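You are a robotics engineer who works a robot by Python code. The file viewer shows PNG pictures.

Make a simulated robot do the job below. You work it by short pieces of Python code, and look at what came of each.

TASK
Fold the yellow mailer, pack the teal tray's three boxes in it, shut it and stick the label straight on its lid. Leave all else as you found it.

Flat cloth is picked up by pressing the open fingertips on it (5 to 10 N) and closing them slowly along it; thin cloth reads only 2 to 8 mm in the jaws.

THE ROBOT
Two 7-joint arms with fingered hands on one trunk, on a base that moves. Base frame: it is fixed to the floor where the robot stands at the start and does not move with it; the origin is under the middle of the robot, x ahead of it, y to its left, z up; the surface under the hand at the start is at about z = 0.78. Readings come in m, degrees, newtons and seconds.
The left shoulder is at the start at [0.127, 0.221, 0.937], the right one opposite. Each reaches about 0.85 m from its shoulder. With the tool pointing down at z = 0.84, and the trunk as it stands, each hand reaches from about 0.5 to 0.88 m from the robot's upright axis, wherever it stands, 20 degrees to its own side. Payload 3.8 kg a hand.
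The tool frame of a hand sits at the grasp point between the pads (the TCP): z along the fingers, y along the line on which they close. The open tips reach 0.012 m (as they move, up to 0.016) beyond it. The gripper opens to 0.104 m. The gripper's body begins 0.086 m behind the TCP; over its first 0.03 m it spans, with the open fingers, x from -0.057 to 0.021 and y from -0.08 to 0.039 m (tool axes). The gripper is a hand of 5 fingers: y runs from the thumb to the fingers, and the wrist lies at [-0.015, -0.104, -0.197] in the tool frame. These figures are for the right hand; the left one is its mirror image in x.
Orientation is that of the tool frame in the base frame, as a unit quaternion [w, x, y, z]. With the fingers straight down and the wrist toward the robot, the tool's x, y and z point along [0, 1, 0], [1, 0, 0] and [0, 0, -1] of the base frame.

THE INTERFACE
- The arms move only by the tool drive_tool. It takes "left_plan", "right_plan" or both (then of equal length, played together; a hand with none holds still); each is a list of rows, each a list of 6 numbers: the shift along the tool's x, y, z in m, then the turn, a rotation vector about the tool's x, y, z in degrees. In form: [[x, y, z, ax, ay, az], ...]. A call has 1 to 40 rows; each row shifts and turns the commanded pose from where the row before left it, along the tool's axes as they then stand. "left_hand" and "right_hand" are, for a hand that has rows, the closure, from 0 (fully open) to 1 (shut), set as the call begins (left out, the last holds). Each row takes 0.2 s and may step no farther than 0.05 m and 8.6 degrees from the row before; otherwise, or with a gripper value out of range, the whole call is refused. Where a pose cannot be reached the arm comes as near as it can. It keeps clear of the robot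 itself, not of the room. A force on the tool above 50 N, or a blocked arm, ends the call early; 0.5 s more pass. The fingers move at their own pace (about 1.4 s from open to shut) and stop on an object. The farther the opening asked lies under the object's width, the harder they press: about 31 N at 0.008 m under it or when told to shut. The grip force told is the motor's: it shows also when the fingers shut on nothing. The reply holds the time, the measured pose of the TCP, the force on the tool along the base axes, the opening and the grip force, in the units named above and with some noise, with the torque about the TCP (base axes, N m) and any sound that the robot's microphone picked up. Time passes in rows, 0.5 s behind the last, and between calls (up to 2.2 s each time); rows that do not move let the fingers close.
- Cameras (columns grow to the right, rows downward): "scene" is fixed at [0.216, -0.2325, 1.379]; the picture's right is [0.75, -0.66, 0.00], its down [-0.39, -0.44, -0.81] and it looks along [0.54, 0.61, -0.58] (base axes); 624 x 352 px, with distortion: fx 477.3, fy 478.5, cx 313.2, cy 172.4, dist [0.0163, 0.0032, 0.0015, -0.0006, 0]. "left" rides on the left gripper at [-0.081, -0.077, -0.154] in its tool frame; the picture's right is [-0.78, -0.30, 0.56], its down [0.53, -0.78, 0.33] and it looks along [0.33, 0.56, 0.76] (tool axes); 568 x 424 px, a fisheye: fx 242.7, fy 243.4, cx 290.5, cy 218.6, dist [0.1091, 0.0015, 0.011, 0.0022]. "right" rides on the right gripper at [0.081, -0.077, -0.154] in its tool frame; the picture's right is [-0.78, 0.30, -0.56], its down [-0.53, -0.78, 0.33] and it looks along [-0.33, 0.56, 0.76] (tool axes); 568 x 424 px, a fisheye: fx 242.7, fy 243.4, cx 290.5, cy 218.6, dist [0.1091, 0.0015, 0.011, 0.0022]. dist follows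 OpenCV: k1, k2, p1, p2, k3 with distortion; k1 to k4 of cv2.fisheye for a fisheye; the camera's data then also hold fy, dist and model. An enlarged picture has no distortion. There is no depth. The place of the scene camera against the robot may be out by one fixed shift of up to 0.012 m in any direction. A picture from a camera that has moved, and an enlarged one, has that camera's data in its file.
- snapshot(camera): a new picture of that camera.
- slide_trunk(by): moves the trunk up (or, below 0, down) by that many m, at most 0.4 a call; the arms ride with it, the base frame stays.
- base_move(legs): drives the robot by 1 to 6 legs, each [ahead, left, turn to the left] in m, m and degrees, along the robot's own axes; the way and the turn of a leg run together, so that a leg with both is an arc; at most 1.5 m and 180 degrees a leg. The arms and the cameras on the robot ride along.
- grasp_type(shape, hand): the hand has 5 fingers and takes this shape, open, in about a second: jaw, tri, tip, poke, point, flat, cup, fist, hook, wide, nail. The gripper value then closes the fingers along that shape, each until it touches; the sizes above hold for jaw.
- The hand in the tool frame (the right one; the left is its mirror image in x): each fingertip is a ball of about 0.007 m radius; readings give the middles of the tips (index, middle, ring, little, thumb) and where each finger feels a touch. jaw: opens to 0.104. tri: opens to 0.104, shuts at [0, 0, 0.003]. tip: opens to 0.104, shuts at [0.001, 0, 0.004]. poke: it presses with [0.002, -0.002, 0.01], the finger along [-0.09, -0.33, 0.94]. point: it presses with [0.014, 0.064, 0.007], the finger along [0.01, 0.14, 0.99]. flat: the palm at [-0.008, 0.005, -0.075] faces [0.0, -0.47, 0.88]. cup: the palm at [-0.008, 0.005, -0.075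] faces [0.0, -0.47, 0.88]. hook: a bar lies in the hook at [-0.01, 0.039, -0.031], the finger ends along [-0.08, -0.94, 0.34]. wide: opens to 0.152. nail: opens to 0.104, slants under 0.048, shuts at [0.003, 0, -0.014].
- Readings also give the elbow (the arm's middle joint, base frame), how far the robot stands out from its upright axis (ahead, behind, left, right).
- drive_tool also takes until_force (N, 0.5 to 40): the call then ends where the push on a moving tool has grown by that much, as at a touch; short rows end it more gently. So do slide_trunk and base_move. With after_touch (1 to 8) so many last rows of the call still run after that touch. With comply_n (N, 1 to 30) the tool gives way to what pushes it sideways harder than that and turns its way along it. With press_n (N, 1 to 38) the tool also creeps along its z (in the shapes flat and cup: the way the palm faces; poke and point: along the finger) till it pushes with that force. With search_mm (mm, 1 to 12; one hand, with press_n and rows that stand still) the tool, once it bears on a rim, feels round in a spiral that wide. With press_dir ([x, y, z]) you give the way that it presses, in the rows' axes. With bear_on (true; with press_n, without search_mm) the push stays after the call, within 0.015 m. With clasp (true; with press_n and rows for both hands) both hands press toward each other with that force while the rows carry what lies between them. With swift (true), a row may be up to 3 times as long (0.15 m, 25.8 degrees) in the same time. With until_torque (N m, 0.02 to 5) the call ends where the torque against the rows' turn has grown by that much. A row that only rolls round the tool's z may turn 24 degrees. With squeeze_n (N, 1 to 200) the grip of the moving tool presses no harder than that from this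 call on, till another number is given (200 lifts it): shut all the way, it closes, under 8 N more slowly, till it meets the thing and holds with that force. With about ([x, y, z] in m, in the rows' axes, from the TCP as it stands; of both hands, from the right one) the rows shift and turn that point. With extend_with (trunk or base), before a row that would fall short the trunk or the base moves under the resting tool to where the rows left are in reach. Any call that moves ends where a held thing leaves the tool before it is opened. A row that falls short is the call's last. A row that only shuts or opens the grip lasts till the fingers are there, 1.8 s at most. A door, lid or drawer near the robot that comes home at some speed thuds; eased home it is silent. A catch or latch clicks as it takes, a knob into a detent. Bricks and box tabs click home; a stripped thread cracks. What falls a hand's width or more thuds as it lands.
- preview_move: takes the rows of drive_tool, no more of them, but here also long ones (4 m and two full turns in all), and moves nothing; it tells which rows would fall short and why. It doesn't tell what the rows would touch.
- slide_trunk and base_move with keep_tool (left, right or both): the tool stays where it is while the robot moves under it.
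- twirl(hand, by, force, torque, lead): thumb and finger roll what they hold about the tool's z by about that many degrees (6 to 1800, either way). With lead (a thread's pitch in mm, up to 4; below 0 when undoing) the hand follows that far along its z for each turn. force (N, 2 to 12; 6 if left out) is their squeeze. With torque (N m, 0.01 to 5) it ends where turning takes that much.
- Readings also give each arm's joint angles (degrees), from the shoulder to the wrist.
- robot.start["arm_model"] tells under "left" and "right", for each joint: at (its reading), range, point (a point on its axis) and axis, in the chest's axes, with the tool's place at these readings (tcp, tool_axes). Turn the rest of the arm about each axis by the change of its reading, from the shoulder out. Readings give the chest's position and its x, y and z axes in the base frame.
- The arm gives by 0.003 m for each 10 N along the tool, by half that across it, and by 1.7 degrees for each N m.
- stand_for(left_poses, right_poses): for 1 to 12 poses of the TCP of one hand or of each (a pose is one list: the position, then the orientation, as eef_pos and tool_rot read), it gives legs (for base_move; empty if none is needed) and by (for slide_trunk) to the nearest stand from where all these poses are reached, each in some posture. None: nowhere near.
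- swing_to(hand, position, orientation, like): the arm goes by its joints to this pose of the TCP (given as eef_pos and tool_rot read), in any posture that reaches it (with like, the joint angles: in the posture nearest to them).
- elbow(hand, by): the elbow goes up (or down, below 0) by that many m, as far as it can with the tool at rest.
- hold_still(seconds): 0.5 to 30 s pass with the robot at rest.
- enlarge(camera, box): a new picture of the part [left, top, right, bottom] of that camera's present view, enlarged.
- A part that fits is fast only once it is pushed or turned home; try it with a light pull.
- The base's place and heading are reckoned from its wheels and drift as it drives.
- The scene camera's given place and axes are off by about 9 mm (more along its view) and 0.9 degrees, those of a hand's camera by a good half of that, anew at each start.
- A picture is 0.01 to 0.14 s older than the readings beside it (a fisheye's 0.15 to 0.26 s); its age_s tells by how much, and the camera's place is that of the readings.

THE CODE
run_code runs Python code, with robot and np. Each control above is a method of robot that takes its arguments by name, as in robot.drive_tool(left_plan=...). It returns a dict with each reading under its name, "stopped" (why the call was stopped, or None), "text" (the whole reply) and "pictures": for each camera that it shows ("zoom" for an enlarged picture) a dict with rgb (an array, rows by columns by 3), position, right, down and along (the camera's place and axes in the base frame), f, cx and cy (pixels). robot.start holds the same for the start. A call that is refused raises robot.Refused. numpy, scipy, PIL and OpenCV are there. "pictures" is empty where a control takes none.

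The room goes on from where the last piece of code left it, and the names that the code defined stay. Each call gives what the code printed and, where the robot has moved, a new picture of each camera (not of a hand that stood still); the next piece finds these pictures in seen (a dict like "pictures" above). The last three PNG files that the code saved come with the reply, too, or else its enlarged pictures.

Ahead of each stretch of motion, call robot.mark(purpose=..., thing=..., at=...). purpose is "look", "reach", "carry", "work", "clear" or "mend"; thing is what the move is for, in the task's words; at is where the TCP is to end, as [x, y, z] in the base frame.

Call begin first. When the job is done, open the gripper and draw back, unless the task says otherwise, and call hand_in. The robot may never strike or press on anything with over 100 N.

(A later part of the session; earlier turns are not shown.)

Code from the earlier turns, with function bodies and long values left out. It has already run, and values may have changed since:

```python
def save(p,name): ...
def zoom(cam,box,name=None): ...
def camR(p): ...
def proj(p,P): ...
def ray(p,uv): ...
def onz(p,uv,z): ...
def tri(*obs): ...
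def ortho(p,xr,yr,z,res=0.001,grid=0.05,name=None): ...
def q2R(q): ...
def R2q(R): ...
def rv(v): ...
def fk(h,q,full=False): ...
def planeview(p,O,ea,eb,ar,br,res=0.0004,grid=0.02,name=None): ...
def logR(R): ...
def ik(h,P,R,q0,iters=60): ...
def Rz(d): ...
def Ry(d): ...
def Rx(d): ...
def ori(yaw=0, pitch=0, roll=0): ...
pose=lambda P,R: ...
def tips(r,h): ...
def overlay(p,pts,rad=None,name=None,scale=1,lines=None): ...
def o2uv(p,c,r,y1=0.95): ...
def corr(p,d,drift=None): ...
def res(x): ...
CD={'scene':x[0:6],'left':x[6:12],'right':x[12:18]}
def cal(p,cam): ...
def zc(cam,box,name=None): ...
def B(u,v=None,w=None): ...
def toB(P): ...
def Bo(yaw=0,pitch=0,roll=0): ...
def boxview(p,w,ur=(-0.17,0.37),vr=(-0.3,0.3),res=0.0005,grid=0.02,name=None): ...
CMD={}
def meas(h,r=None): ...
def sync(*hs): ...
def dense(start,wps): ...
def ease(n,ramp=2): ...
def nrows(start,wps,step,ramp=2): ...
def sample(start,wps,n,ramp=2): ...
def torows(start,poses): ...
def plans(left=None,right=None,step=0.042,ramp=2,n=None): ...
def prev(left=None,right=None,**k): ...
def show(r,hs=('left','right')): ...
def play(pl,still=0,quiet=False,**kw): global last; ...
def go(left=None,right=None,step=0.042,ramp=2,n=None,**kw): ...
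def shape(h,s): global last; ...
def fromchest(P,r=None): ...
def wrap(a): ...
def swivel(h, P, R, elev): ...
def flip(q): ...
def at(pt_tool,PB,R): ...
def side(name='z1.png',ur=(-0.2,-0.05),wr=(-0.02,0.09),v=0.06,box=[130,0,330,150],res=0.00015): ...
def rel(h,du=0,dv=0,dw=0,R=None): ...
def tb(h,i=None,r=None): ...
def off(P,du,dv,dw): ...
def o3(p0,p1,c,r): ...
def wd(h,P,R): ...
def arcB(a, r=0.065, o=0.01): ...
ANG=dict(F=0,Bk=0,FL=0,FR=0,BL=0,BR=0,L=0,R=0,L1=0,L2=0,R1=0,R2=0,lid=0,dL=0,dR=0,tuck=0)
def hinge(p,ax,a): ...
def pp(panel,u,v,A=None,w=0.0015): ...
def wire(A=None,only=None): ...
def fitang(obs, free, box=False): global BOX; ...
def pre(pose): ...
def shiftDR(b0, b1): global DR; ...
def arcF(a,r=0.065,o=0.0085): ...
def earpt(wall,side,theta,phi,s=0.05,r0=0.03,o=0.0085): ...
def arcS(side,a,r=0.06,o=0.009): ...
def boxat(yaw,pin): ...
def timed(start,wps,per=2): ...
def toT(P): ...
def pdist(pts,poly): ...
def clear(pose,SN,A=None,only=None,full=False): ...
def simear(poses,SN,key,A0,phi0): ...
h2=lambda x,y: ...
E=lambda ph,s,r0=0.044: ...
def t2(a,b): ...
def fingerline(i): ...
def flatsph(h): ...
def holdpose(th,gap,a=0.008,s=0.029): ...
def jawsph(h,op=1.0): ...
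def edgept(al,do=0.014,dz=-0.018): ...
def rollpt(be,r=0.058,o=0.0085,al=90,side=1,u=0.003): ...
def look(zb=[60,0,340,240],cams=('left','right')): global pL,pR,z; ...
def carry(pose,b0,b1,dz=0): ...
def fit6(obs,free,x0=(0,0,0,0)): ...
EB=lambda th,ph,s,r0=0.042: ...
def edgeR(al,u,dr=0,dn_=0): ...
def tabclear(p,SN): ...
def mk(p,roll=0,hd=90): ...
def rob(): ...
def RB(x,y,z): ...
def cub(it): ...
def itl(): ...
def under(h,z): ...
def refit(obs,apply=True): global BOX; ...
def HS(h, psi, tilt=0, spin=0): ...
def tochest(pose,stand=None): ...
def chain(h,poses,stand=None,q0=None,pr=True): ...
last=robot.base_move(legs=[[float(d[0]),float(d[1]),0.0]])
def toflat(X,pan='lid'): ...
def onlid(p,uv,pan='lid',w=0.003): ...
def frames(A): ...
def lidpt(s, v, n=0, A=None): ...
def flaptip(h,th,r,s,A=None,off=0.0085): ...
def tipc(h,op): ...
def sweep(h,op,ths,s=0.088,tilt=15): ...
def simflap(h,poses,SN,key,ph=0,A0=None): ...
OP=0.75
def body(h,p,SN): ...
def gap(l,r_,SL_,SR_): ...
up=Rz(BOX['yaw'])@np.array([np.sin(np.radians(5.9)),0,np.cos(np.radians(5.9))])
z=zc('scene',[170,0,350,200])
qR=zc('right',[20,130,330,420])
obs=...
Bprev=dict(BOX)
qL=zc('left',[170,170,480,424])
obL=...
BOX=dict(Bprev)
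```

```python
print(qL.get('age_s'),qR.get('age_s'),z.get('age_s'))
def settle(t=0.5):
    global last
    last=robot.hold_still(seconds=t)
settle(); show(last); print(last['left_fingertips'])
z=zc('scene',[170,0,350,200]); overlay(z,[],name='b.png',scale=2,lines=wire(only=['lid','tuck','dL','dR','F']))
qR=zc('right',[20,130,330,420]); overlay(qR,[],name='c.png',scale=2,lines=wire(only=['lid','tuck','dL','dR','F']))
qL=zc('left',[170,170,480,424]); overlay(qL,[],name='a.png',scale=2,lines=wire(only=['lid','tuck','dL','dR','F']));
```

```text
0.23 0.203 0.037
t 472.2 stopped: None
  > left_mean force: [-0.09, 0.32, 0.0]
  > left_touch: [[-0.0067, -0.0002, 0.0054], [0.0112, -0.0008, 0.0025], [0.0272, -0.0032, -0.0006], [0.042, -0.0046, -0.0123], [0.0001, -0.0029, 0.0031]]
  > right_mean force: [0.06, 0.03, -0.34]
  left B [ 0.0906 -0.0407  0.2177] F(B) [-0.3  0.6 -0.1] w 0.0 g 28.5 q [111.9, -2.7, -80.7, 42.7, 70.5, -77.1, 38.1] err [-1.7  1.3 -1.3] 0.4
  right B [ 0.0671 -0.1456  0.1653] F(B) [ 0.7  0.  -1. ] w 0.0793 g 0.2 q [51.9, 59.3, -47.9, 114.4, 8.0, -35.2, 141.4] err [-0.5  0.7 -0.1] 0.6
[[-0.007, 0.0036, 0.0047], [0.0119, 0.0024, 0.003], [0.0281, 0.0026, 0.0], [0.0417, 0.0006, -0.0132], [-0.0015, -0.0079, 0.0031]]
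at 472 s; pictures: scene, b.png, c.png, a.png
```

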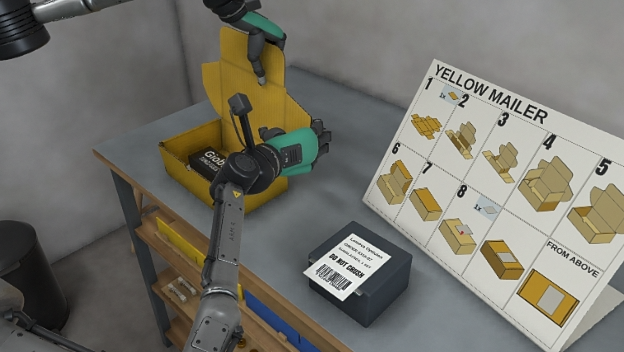

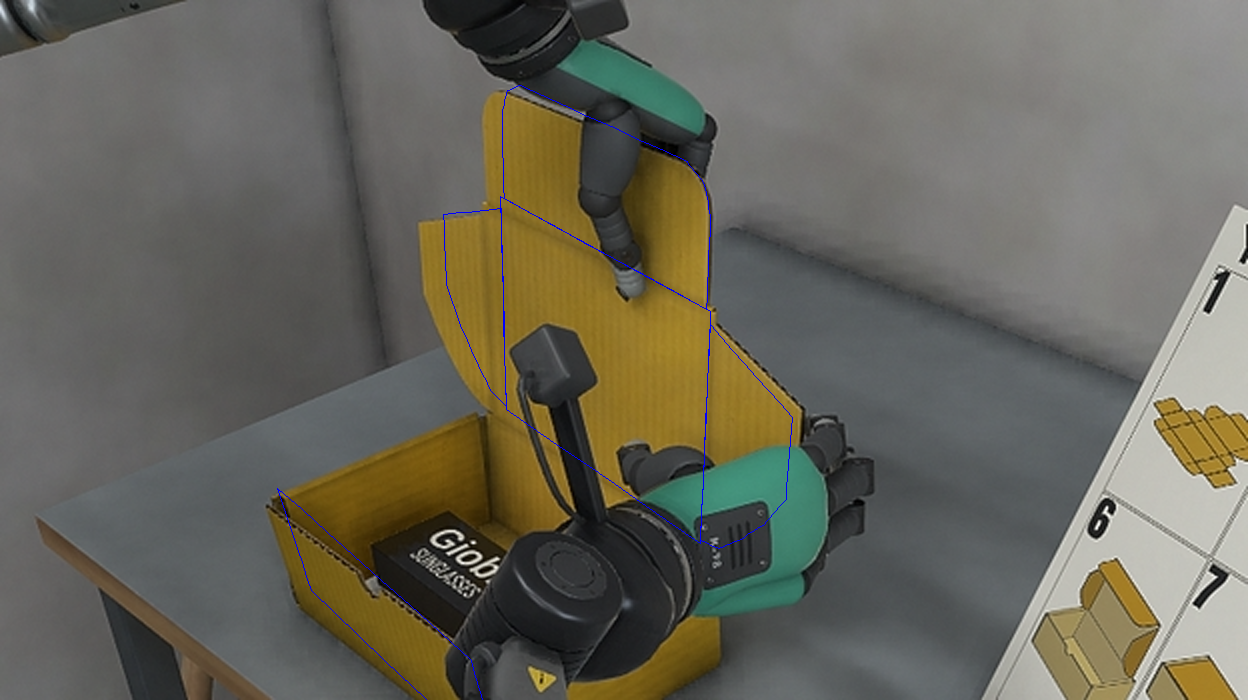

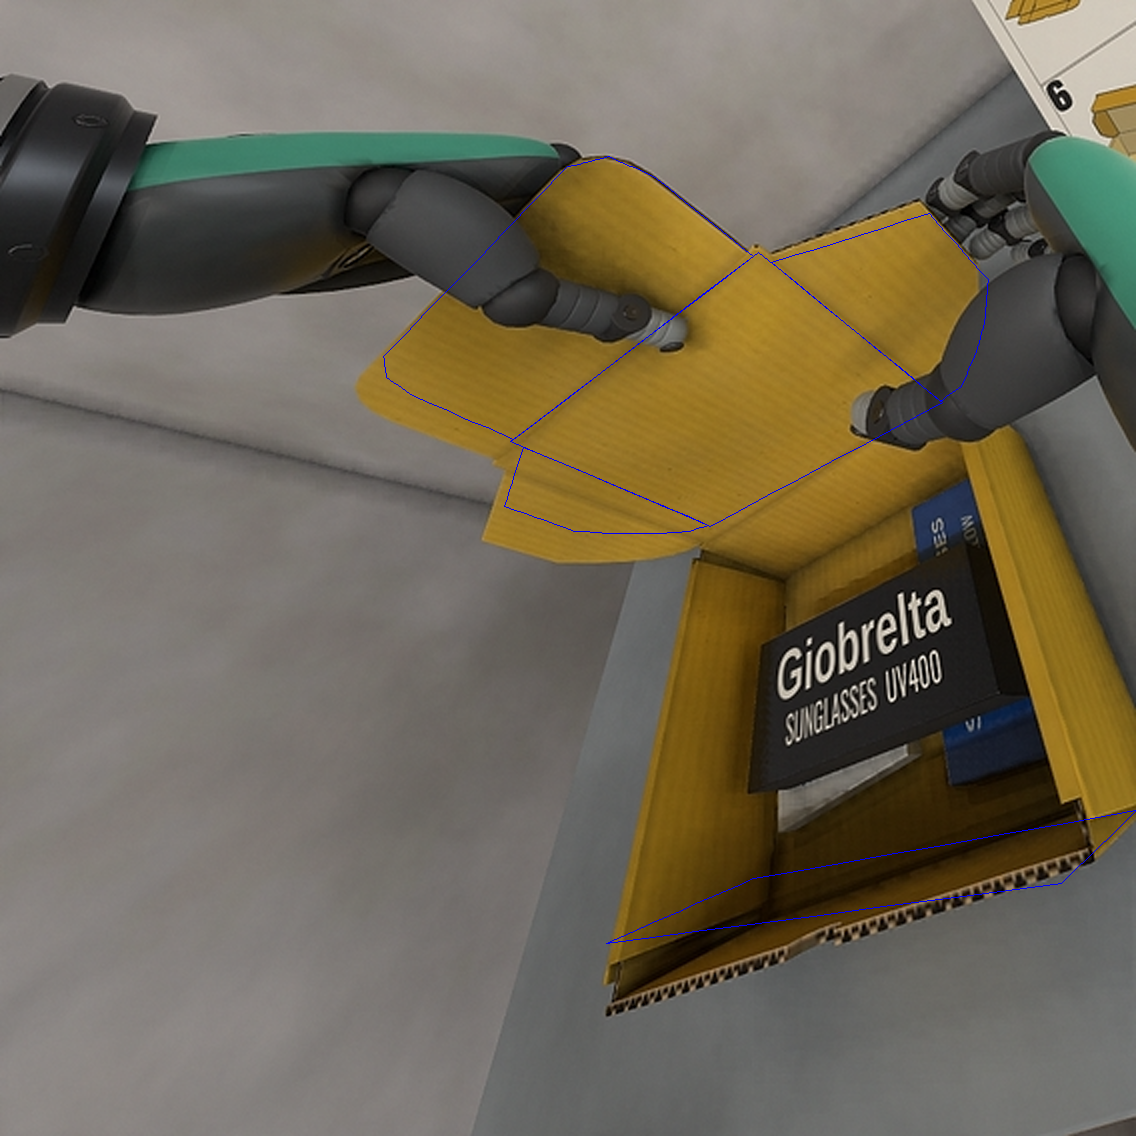

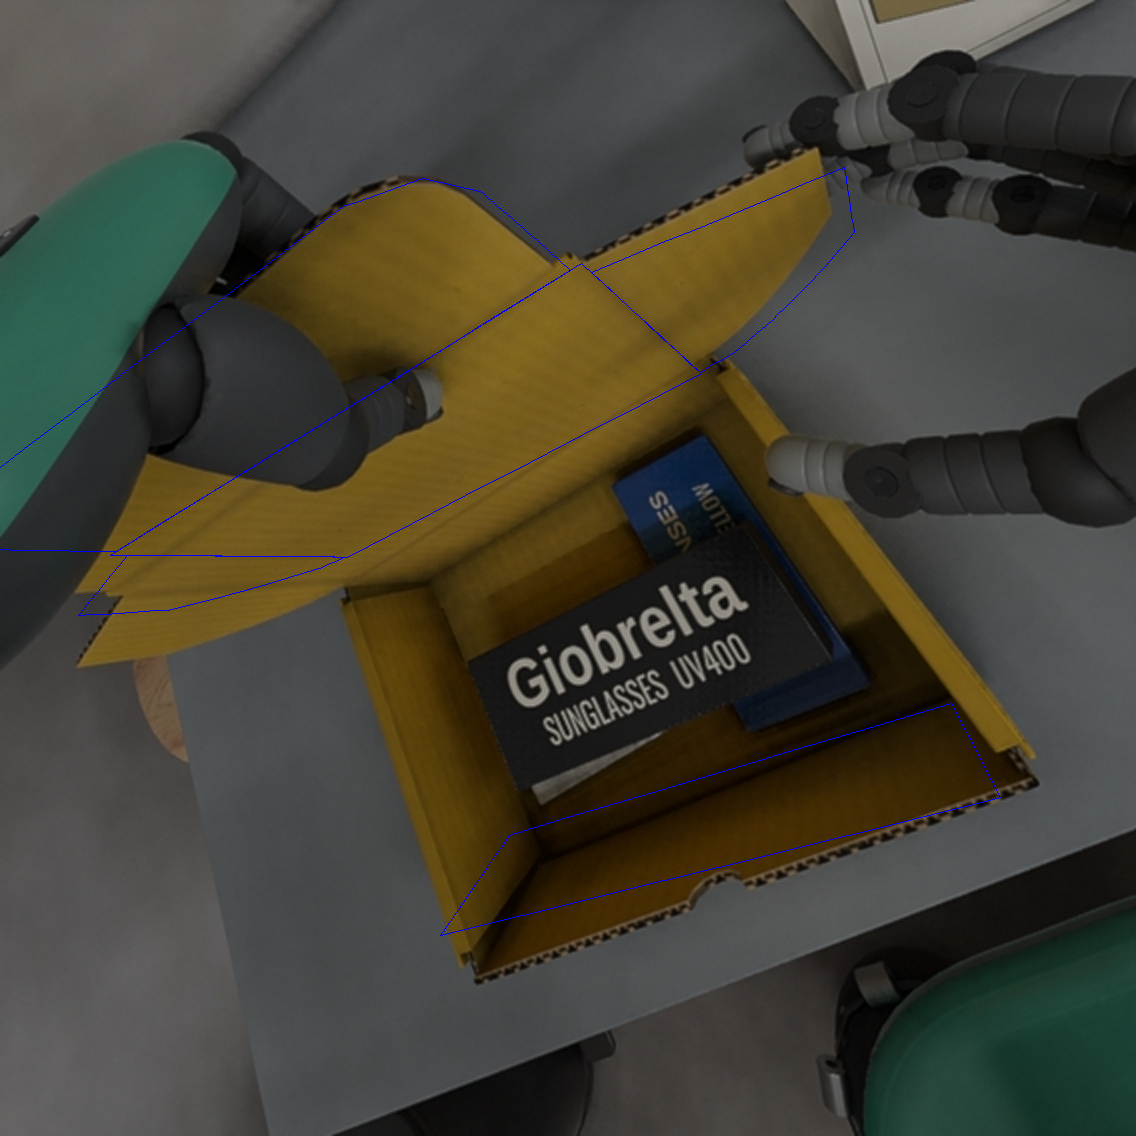

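```python
obs=[(z,h2(268,507),'F',-149.5,110.7),(z,h2(418,223),'dL',258,172),(z,h2(802,410),'dR',258,-171),
(qR,h2(609,1012),'F',-149.5,110.7),(qR,h2(1090,857),'F',-149.5,-110.7),(qR,h2(922,201),'dR',258,-171),(qR,h2(482,540),'dL',258,172),
(qL,h2(477,981),'F',-149.5,110.7),(qL,h2(1037,784),'F',-149.5,-110.7),(qL,h2(819,149),'dR',258,-171),(qL,h2(78,666),'dL',258,172),(qL,h2(568,255),'lid',290,-102.5)]
fitang(obs,['lid','Bk'],box=True); print(BOX)
# expect the box to give way by about 2 degrees round the pinch
def turned(b,piv,dy):
    return dict(c=np.r_[(piv+Rz(dy)@(b['c']-piv))[:2],0.78],yaw=b['yaw']+dy)
Bfit=dict(BOX); BOX=turned(Bfit,meas('left')[0],-2.0)
sw=sweep('right',OP,[-4,4,14,26,38,50,60,66],s=0.084)
sync('left')
Ld=(CMD['left'][0]-0.003*up,CMD['left'][1])
robot.mark(purpose='work',thing="mailer's right dust flap",at=[float(v) for v in sweep('right',OP,[163],s=0.084)[0][0]])
r=play({'right':sw,'left':[Ld]*len(sw)},still=2)
z=zc('scene',[170,0,350,200]); A=dict(ANG,dR=66); overlay(z,[],name='b.png',scale=2,lines=wire(A,only=['lid','tuck','dL','dR','F']))
qL=zc('left',[170,170,480,424]); overlay(qL,[],name='a.png',scale=2,lines=wire(A,only=['lid','tuck','dL','dR','F']));
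```

```text
{'lid': -2.7, 'Bk': 85.7} [-6.5453 -5.9185  4.5473] res mm [2.7 1.1 0.2 0.4 1.1 1.9 1.1 1.3 2.  0.8 1.9 0.8]
{'c': array([0.6218, 0.4756, 0.78  ]), 'yaw': np.float64(1.1709814889857624)}
t 474.7 stopped: None
  > left_mean force: [-0.49, 0.97, 3.68]
  > left_touch: [[-0.0073, -0.0003, 0.0037], [0.0103, -0.0011, 0.0036], [0.0277, -0.0017, -0.0004], [0.0421, -0.0029, -0.0119], [-0.0003, -0.0039, 0.0025]]
  > right_mean force: [0.81, -2.03, 0.66]
  > right_touch: [[0.007, 0.0397, 0.0056], -, -, -, -]
  > left joints allow a turn about the tool's z of: [40.0, -30.0]
  > right joints allow a turn about the tool's z of: [100.0, -70.0]
  right B [ 0.0015 -0.106   0.175 ] F(B) [ 1.1 -0.4  0.7] w 0.0789 g 0.0 q [45.0, 53.2, -47.1, 129.5, -6.2, -59.7, 147.8] err [0.3 0.3 1.4] 0.3
  left B [ 0.0942 -0.043   0.2177] F(B) [-0.4  0.8  4.6] w 0.0 g 28.1 q [111.1, -2.7, -80.9, 42.6, 70.4, -76.7, 37.9] err [ 0.8 -1.1  3. ] 0.3
at 475 s; pictures: scene, right, b.png, a.png
```

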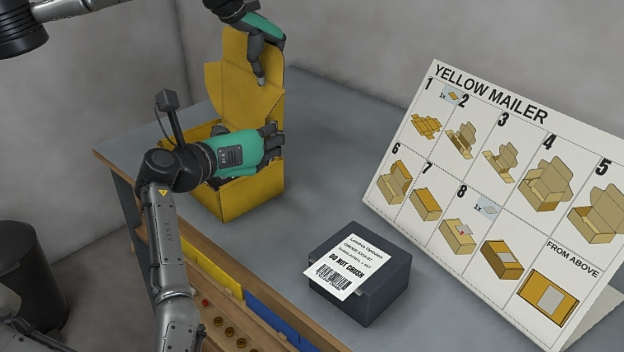

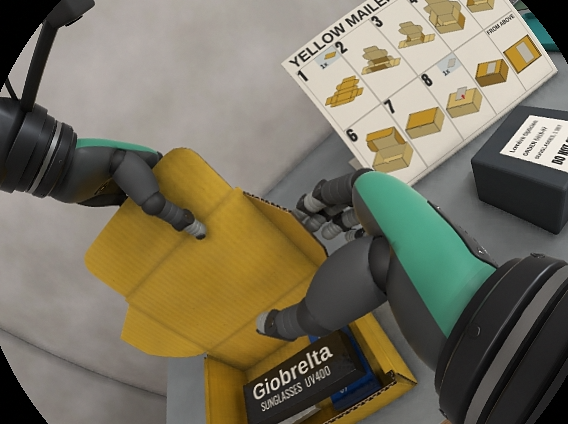

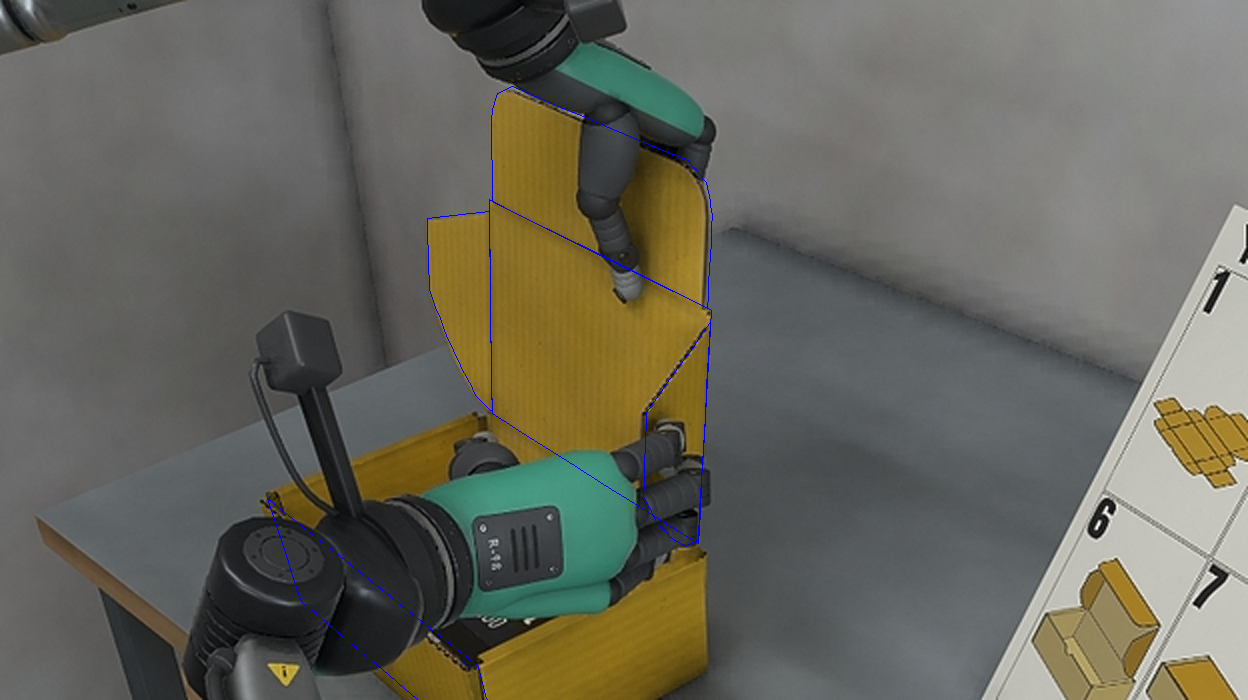

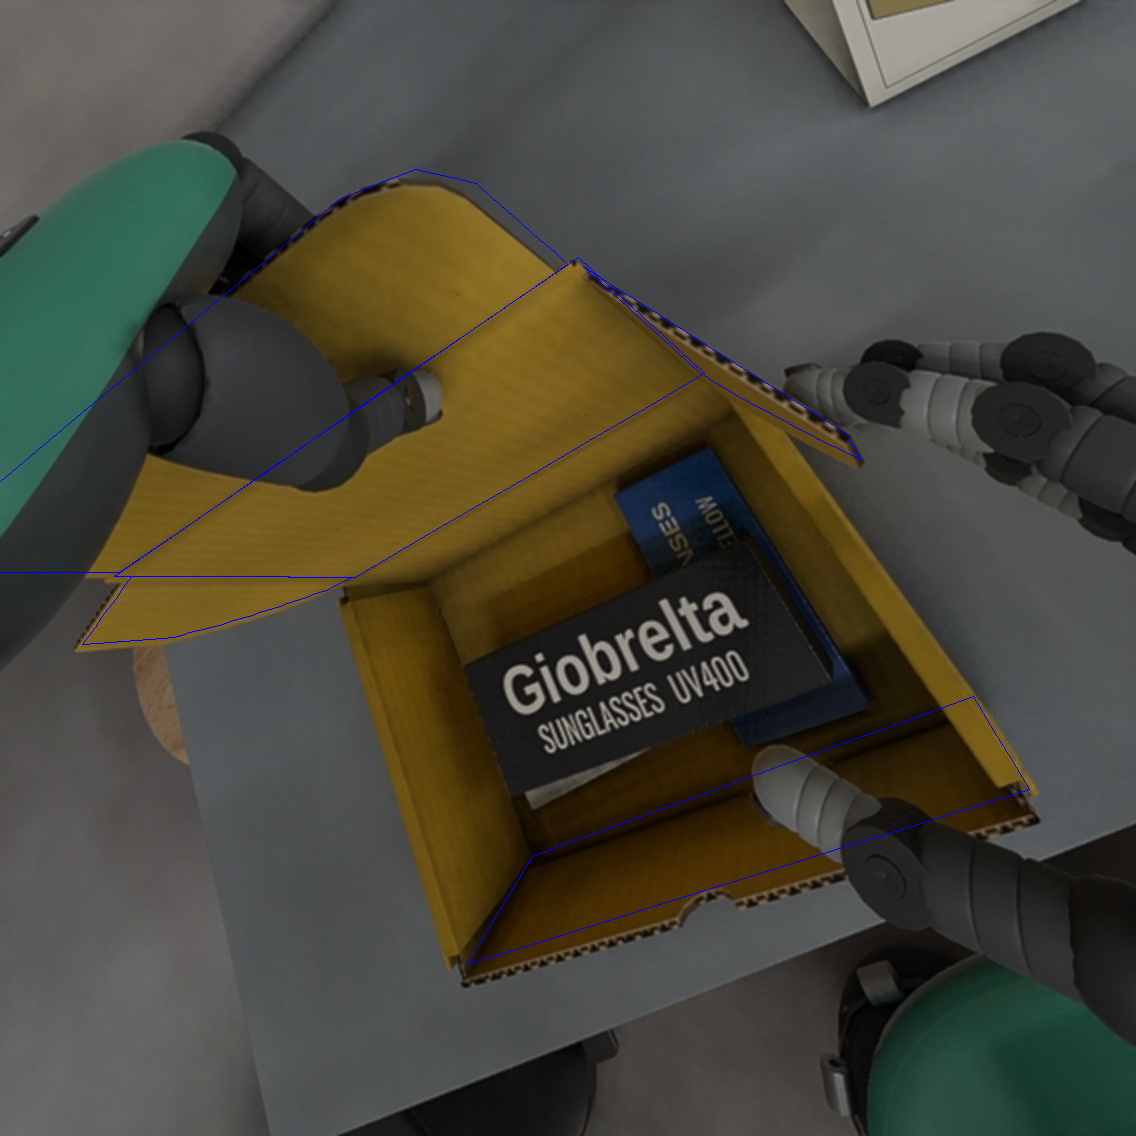

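```python
obs=[(z,h2(262,503),'F',-149.5,110.7),(z,h2(481,666),'F',-149.5,-110.7),(z,h2(427,218),'dL',258,172),(z,h2(643,413),'dR',258,-171),
(qL,h2(464,984),'F',-149.5,110.7),(qL,h2(1038,821),'F',-149.5,-110.7),(qL,h2(847,440),'dR',258,-171),(qL,h2(75,651),'dL',258,172),(qL,h2(574,262),'lid',290,-102.5)]
ANG['dR']=66; fitang(obs,['lid','Bk','dR'],box=True); print(BOX)
sw=sweep('right',OP,[72,84,98,112,126,138,147,152],s=0.084)
pv=robot.preview_move(right_plan=torows(CMD['right'],sw))['text']; print(pv[:100])
if pv.startswith('every'):
    r=play({'right':sw},still=2)
    z=zc('scene',[170,0,350,200]); A=dict(ANG,dR=152); overlay(z,[],name='b.png',scale=2,lines=wire(A,only=['lid','tuck','dL','dR','F']))
    qL=zc('left',[170,170,480,424]); overlay(qL,[],name='a.png',scale=2,lines=wire(A,only=['lid','tuck','dL','dR','F']))
    qR=zc('right',[150,100,400,380]); overlay(qR,[],name='c.png',scale=2,lines=wire(A,only=['lid','tuck','dL','dR','F']))
```

```text
{'lid': 0.5, 'Bk': 83.2, 'dR': 66.0} [-3.4151  1.344   0.0267] res mm [2.5 5.3 1.8 0.6 2.6 4.2 1.4 2.4 0.8]
{'c': array([0.6199, 0.4802, 0.78  ]), 'yaw': np.float64(-0.8022885630481399)}
every row is in reach
right fingertips at the last pose, as now bent (base frame): [[0.679, 0.422, 0
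t 476.8 stopped: None
  > left_mean force: [0.51, 0.74, 2.95]
  > left_touch: [[-0.0072, 0.0001, 0.0035], [0.011, -0.0006, 0.0029], [0.0265, -0.002, 0.0003], [0.0419, -0.0023, -0.0114], [-0.0001, -0.0044, 0.0031]]
  > right_mean force: [-0.92, -0.38, -0.06]
  > right_touch: [[0.0105, 0.0484, 0.0121], -, -, -, -]
  > right joints allow a turn about the tool's z of: [110.0, -220.0]
  right B [ 0.0265 -0.0277  0.1717] F(B) [-1.8  1.  -0.7] w 0.0792 g 0.1 q [52.4, 28.7, -55.8, 117.0, -19.8, -77.4, 145.9] err [-0.9  0.1  0.9] 0.2
at 477 s; pictures: scene, right, b.png, a.png, c.png
```

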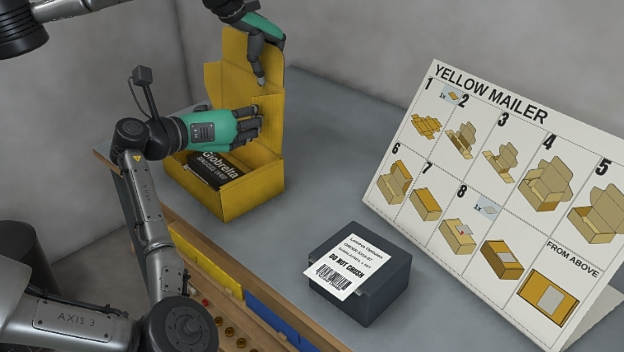

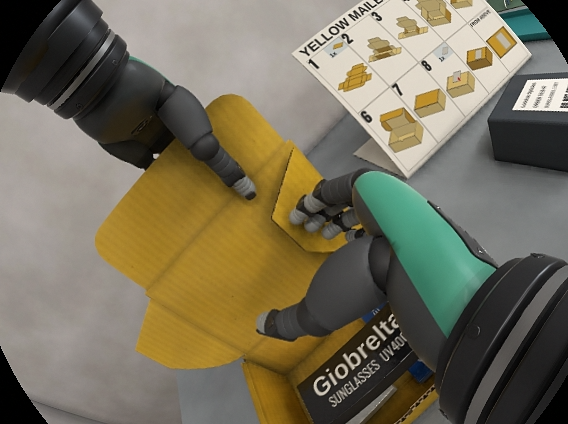

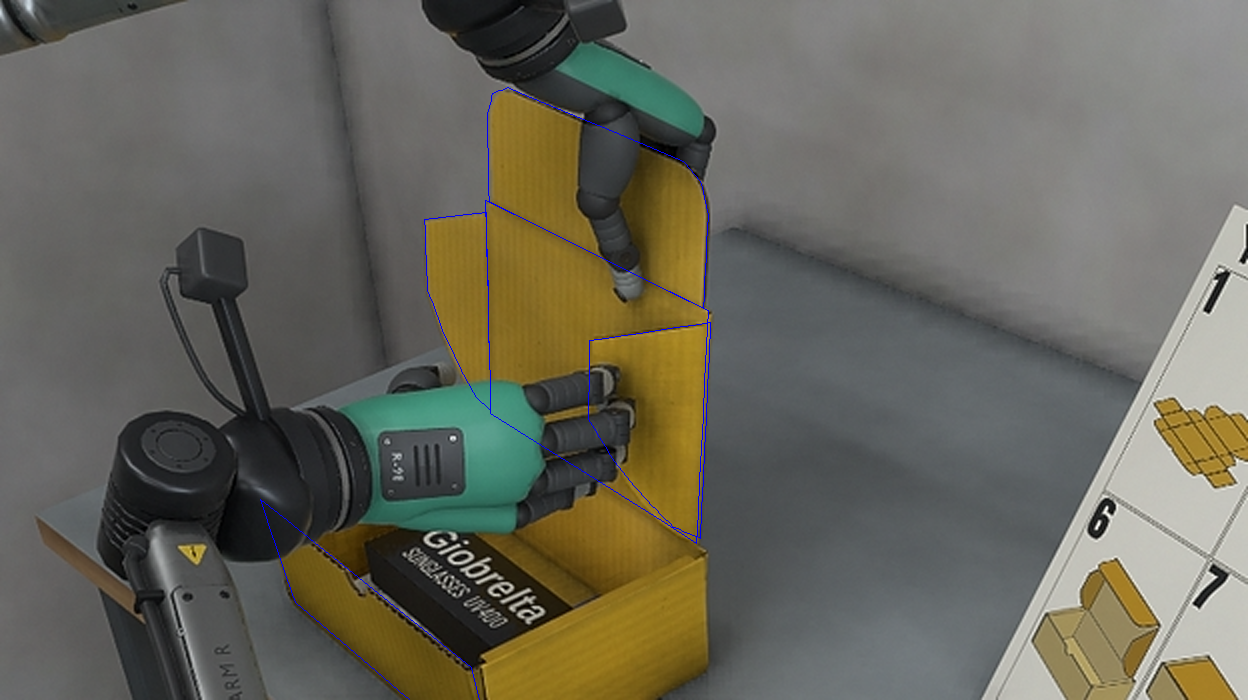

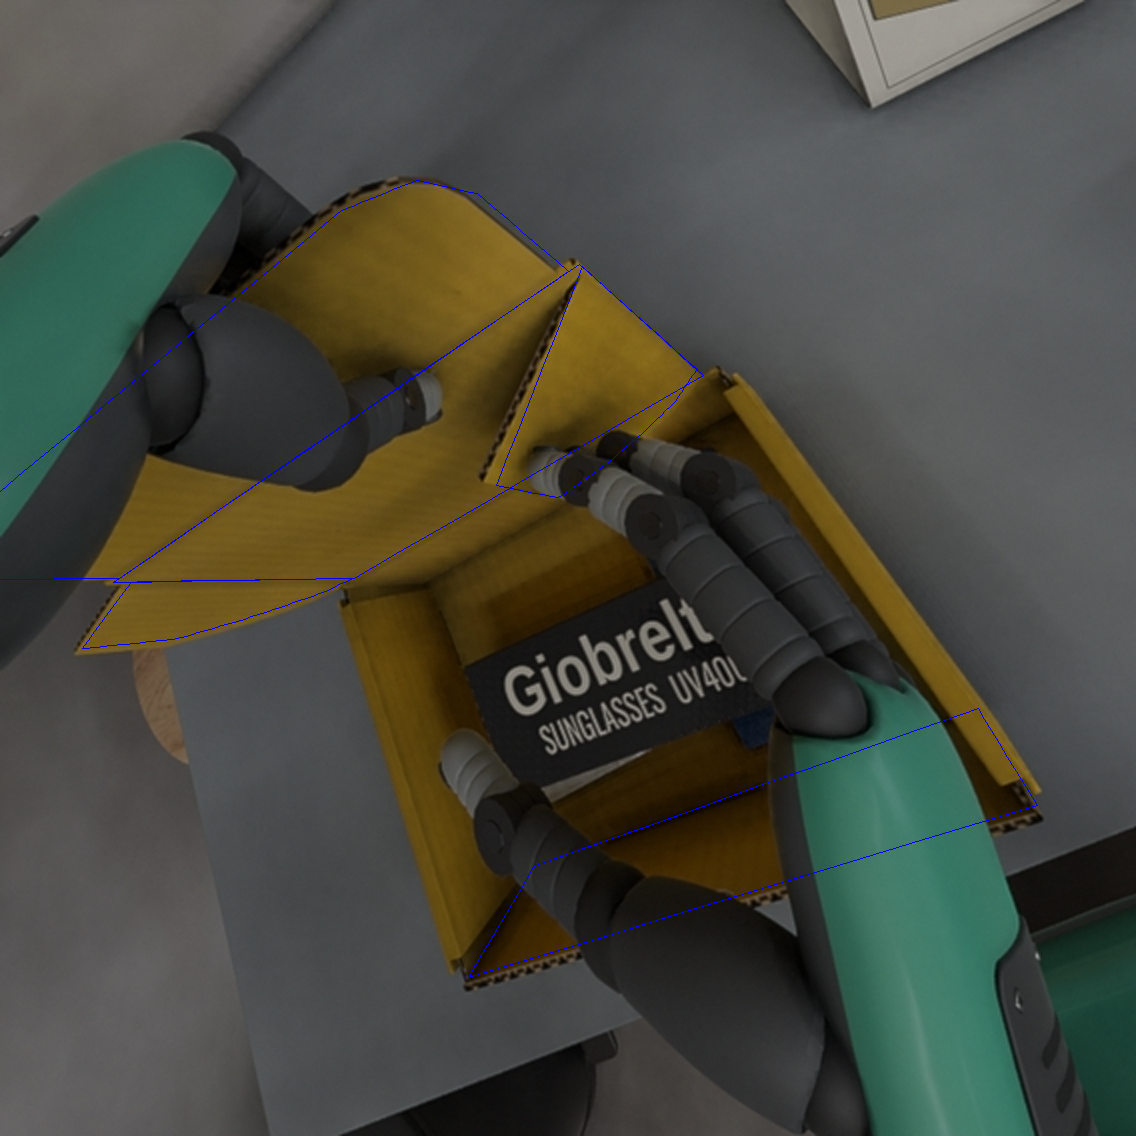

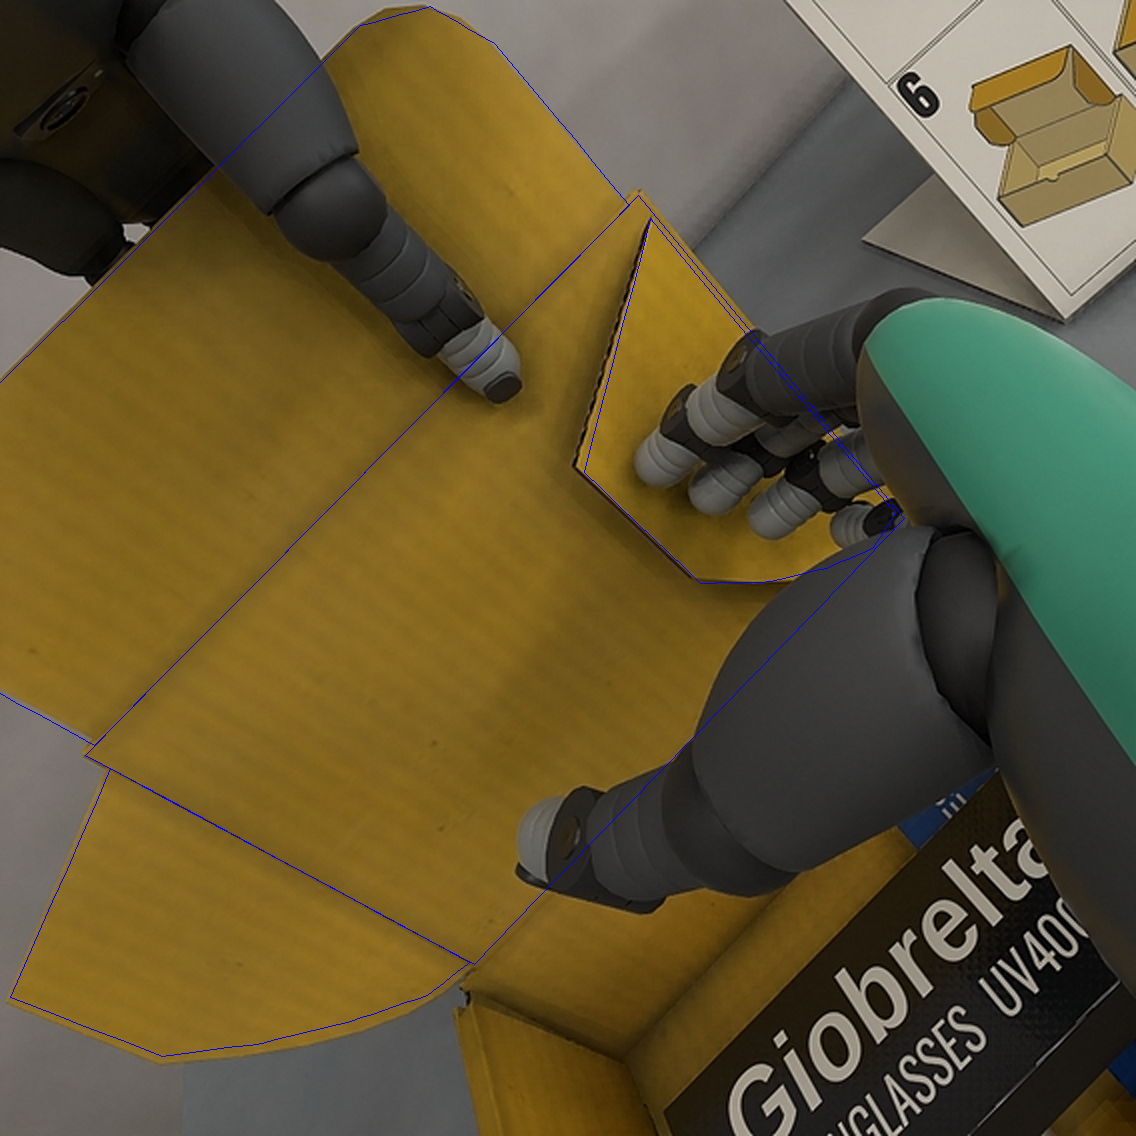

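```python
sw=sweep('right',OP,[159,164,167,167,162,150,134,118,102,88,76,66,60],s=0.084)
r=play({'right':sw},still=2)
z=zc('scene',[170,0,350,200]); A=dict(ANG,dR=88); overlay(z,[],name='b.png',scale=2,lines=wire(A,only=['lid','tuck','dL','dR','F']))
qL=zc('left',[170,170,480,424]); overlay(qL,[],name='a.png',scale=2,lines=wire(A,only=['lid','tuck','dL','dR','F']))
```

```text
t 480.0 stopped: None
  > left_mean force: [-0.82, 1.31, 3.24]
  > left_touch: [[-0.0067, 0.0003, 0.0044], [0.0115, -0.0025, 0.0025], [0.0275, -0.0034, -0.0002], [0.0425, -0.0037, -0.0134], [0.0009, -0.0037, 0.0025]]
  > right_mean force: [0.19, -0.02, -0.3]
  > right joints allow a turn about the tool's z of: [110.0, -70.0]
  right B [ 0.0082 -0.111   0.1747] F(B) [ 0.1 -0.1 -0.9] w 0.0799 g 0.0 q [45.2, 54.8, -46.9, 129.2, -5.3, -57.3, 148.1] err [1.7 1.  2.2] 0.3
at 480 s; pictures: scene, right, b.png, a.png
```

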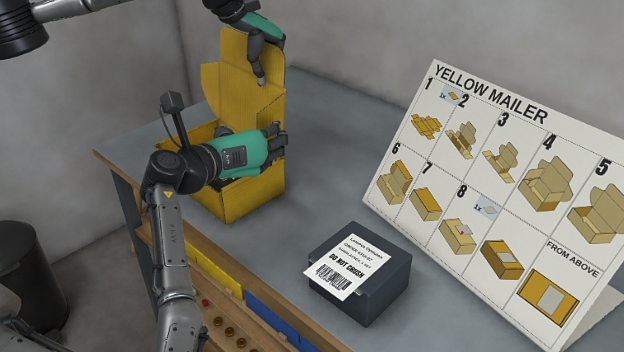

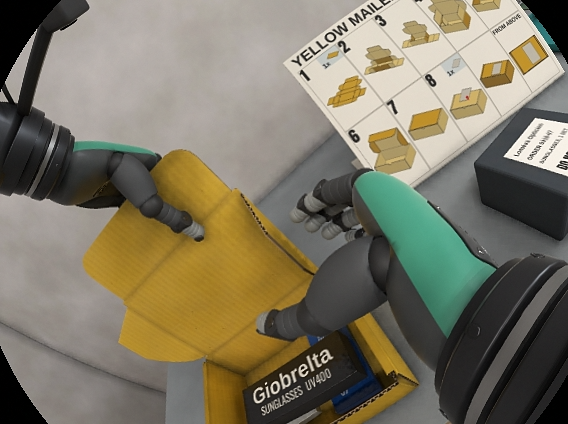

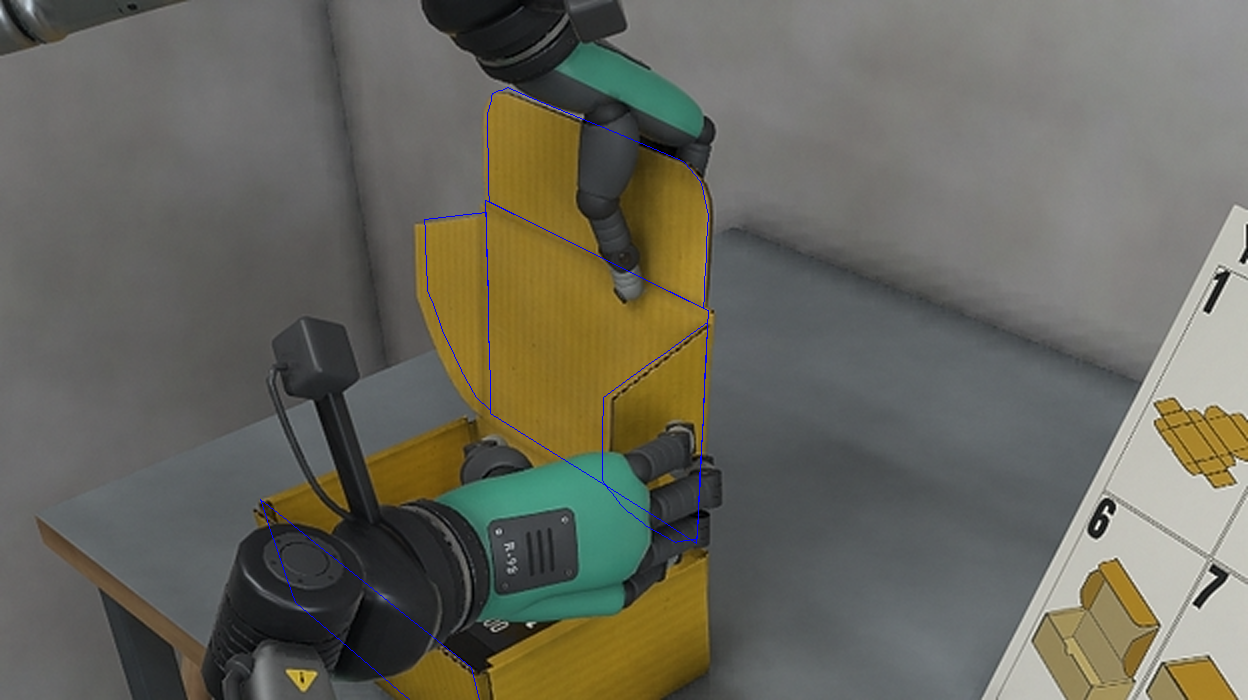

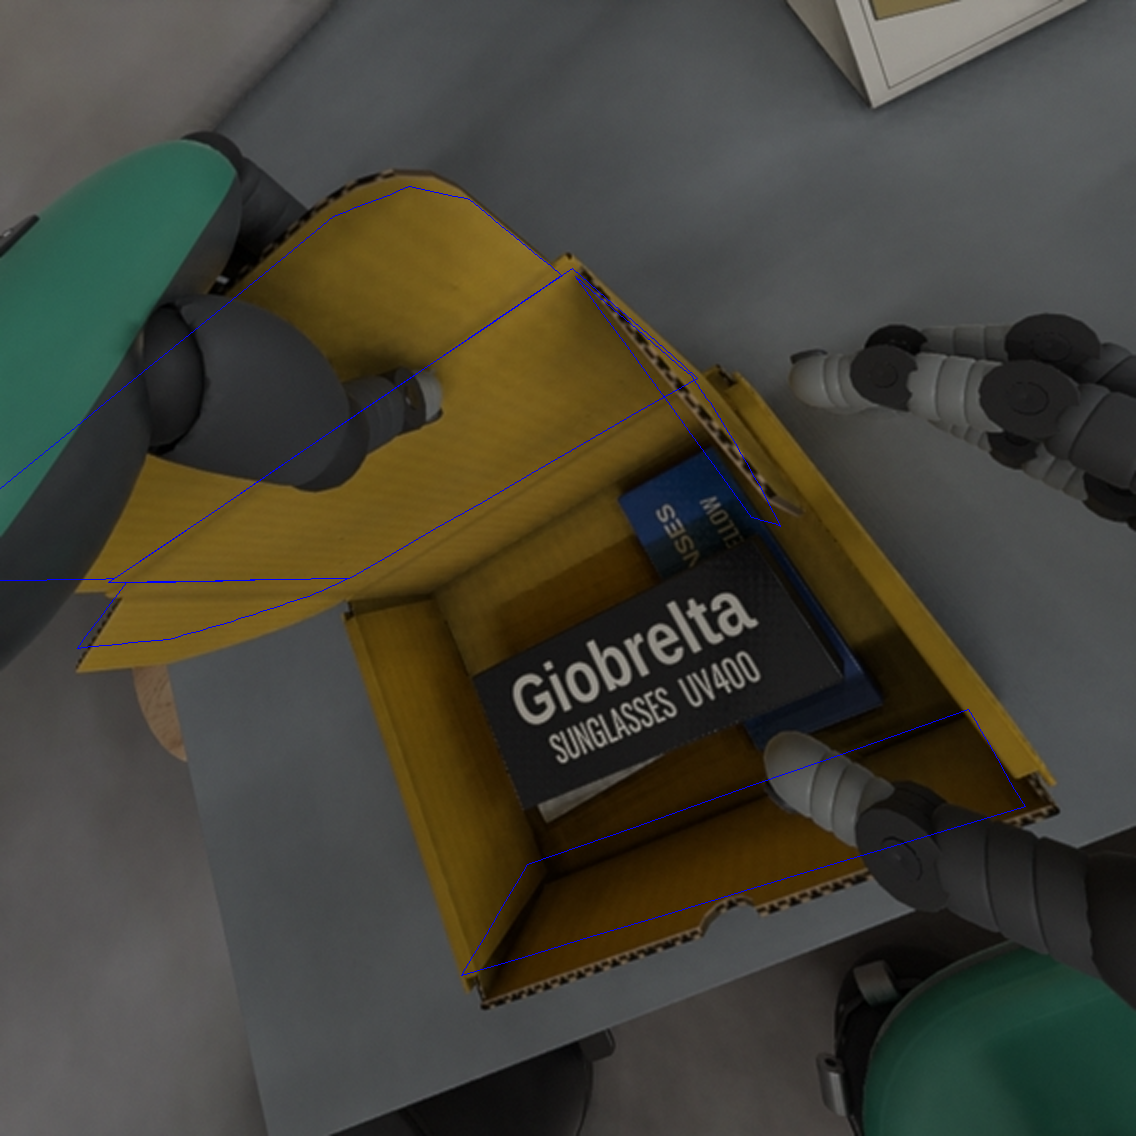

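```python
settle()
z=zc('scene',[170,0,350,200]); qL=zc('left',[170,170,480,424]); qR=zc('right',[100,130,430,424])
obs=[(z,h2(255,511),'F',-149.5,110.7),(z,h2(487,670),'F',-149.5,-110.7),(z,h2(415,225),'dL',258,172),(z,h2(611,398),'dR',258,-171),(z,h2(713,312),'lid',290,-102.5),
(qL,h2(483,1006),'F',-149.5,110.7),(qL,h2(1056,811),'F',-149.5,-110.7),(qL,h2(772,504),'dR',258,-171),(qL,h2(77,671),'dL',258,172),(qL,h2(567,256),'lid',290,-102.5)]
ANG['dR']=86; fitang(obs,['lid','Bk','dR','F'],box=True); print(BOX)
W=wire(only=['lid','tuck','dL','dR','F'])
overlay(z,[],name='b.png',scale=2,lines=W); overlay(qL,[],name='a.png',scale=2,lines=W); overlay(qR,[],name='c.png',scale=2,lines=W);
```

```text
{'lid': -0.9, 'Bk': 82.9, 'dR': 86.7, 'F': 86.6} [-6.4238 -4.9242  2.1573] res mm [1.2 4.3 1.5 1.1 0.8 2.2 3.  2.  2.  1.9]
{'c': array([0.6134, 0.4753, 0.78  ]), 'yaw': np.float64(1.3550416493559445)}
at 481 s; pictures: scene, b.png, a.png, c.png
```

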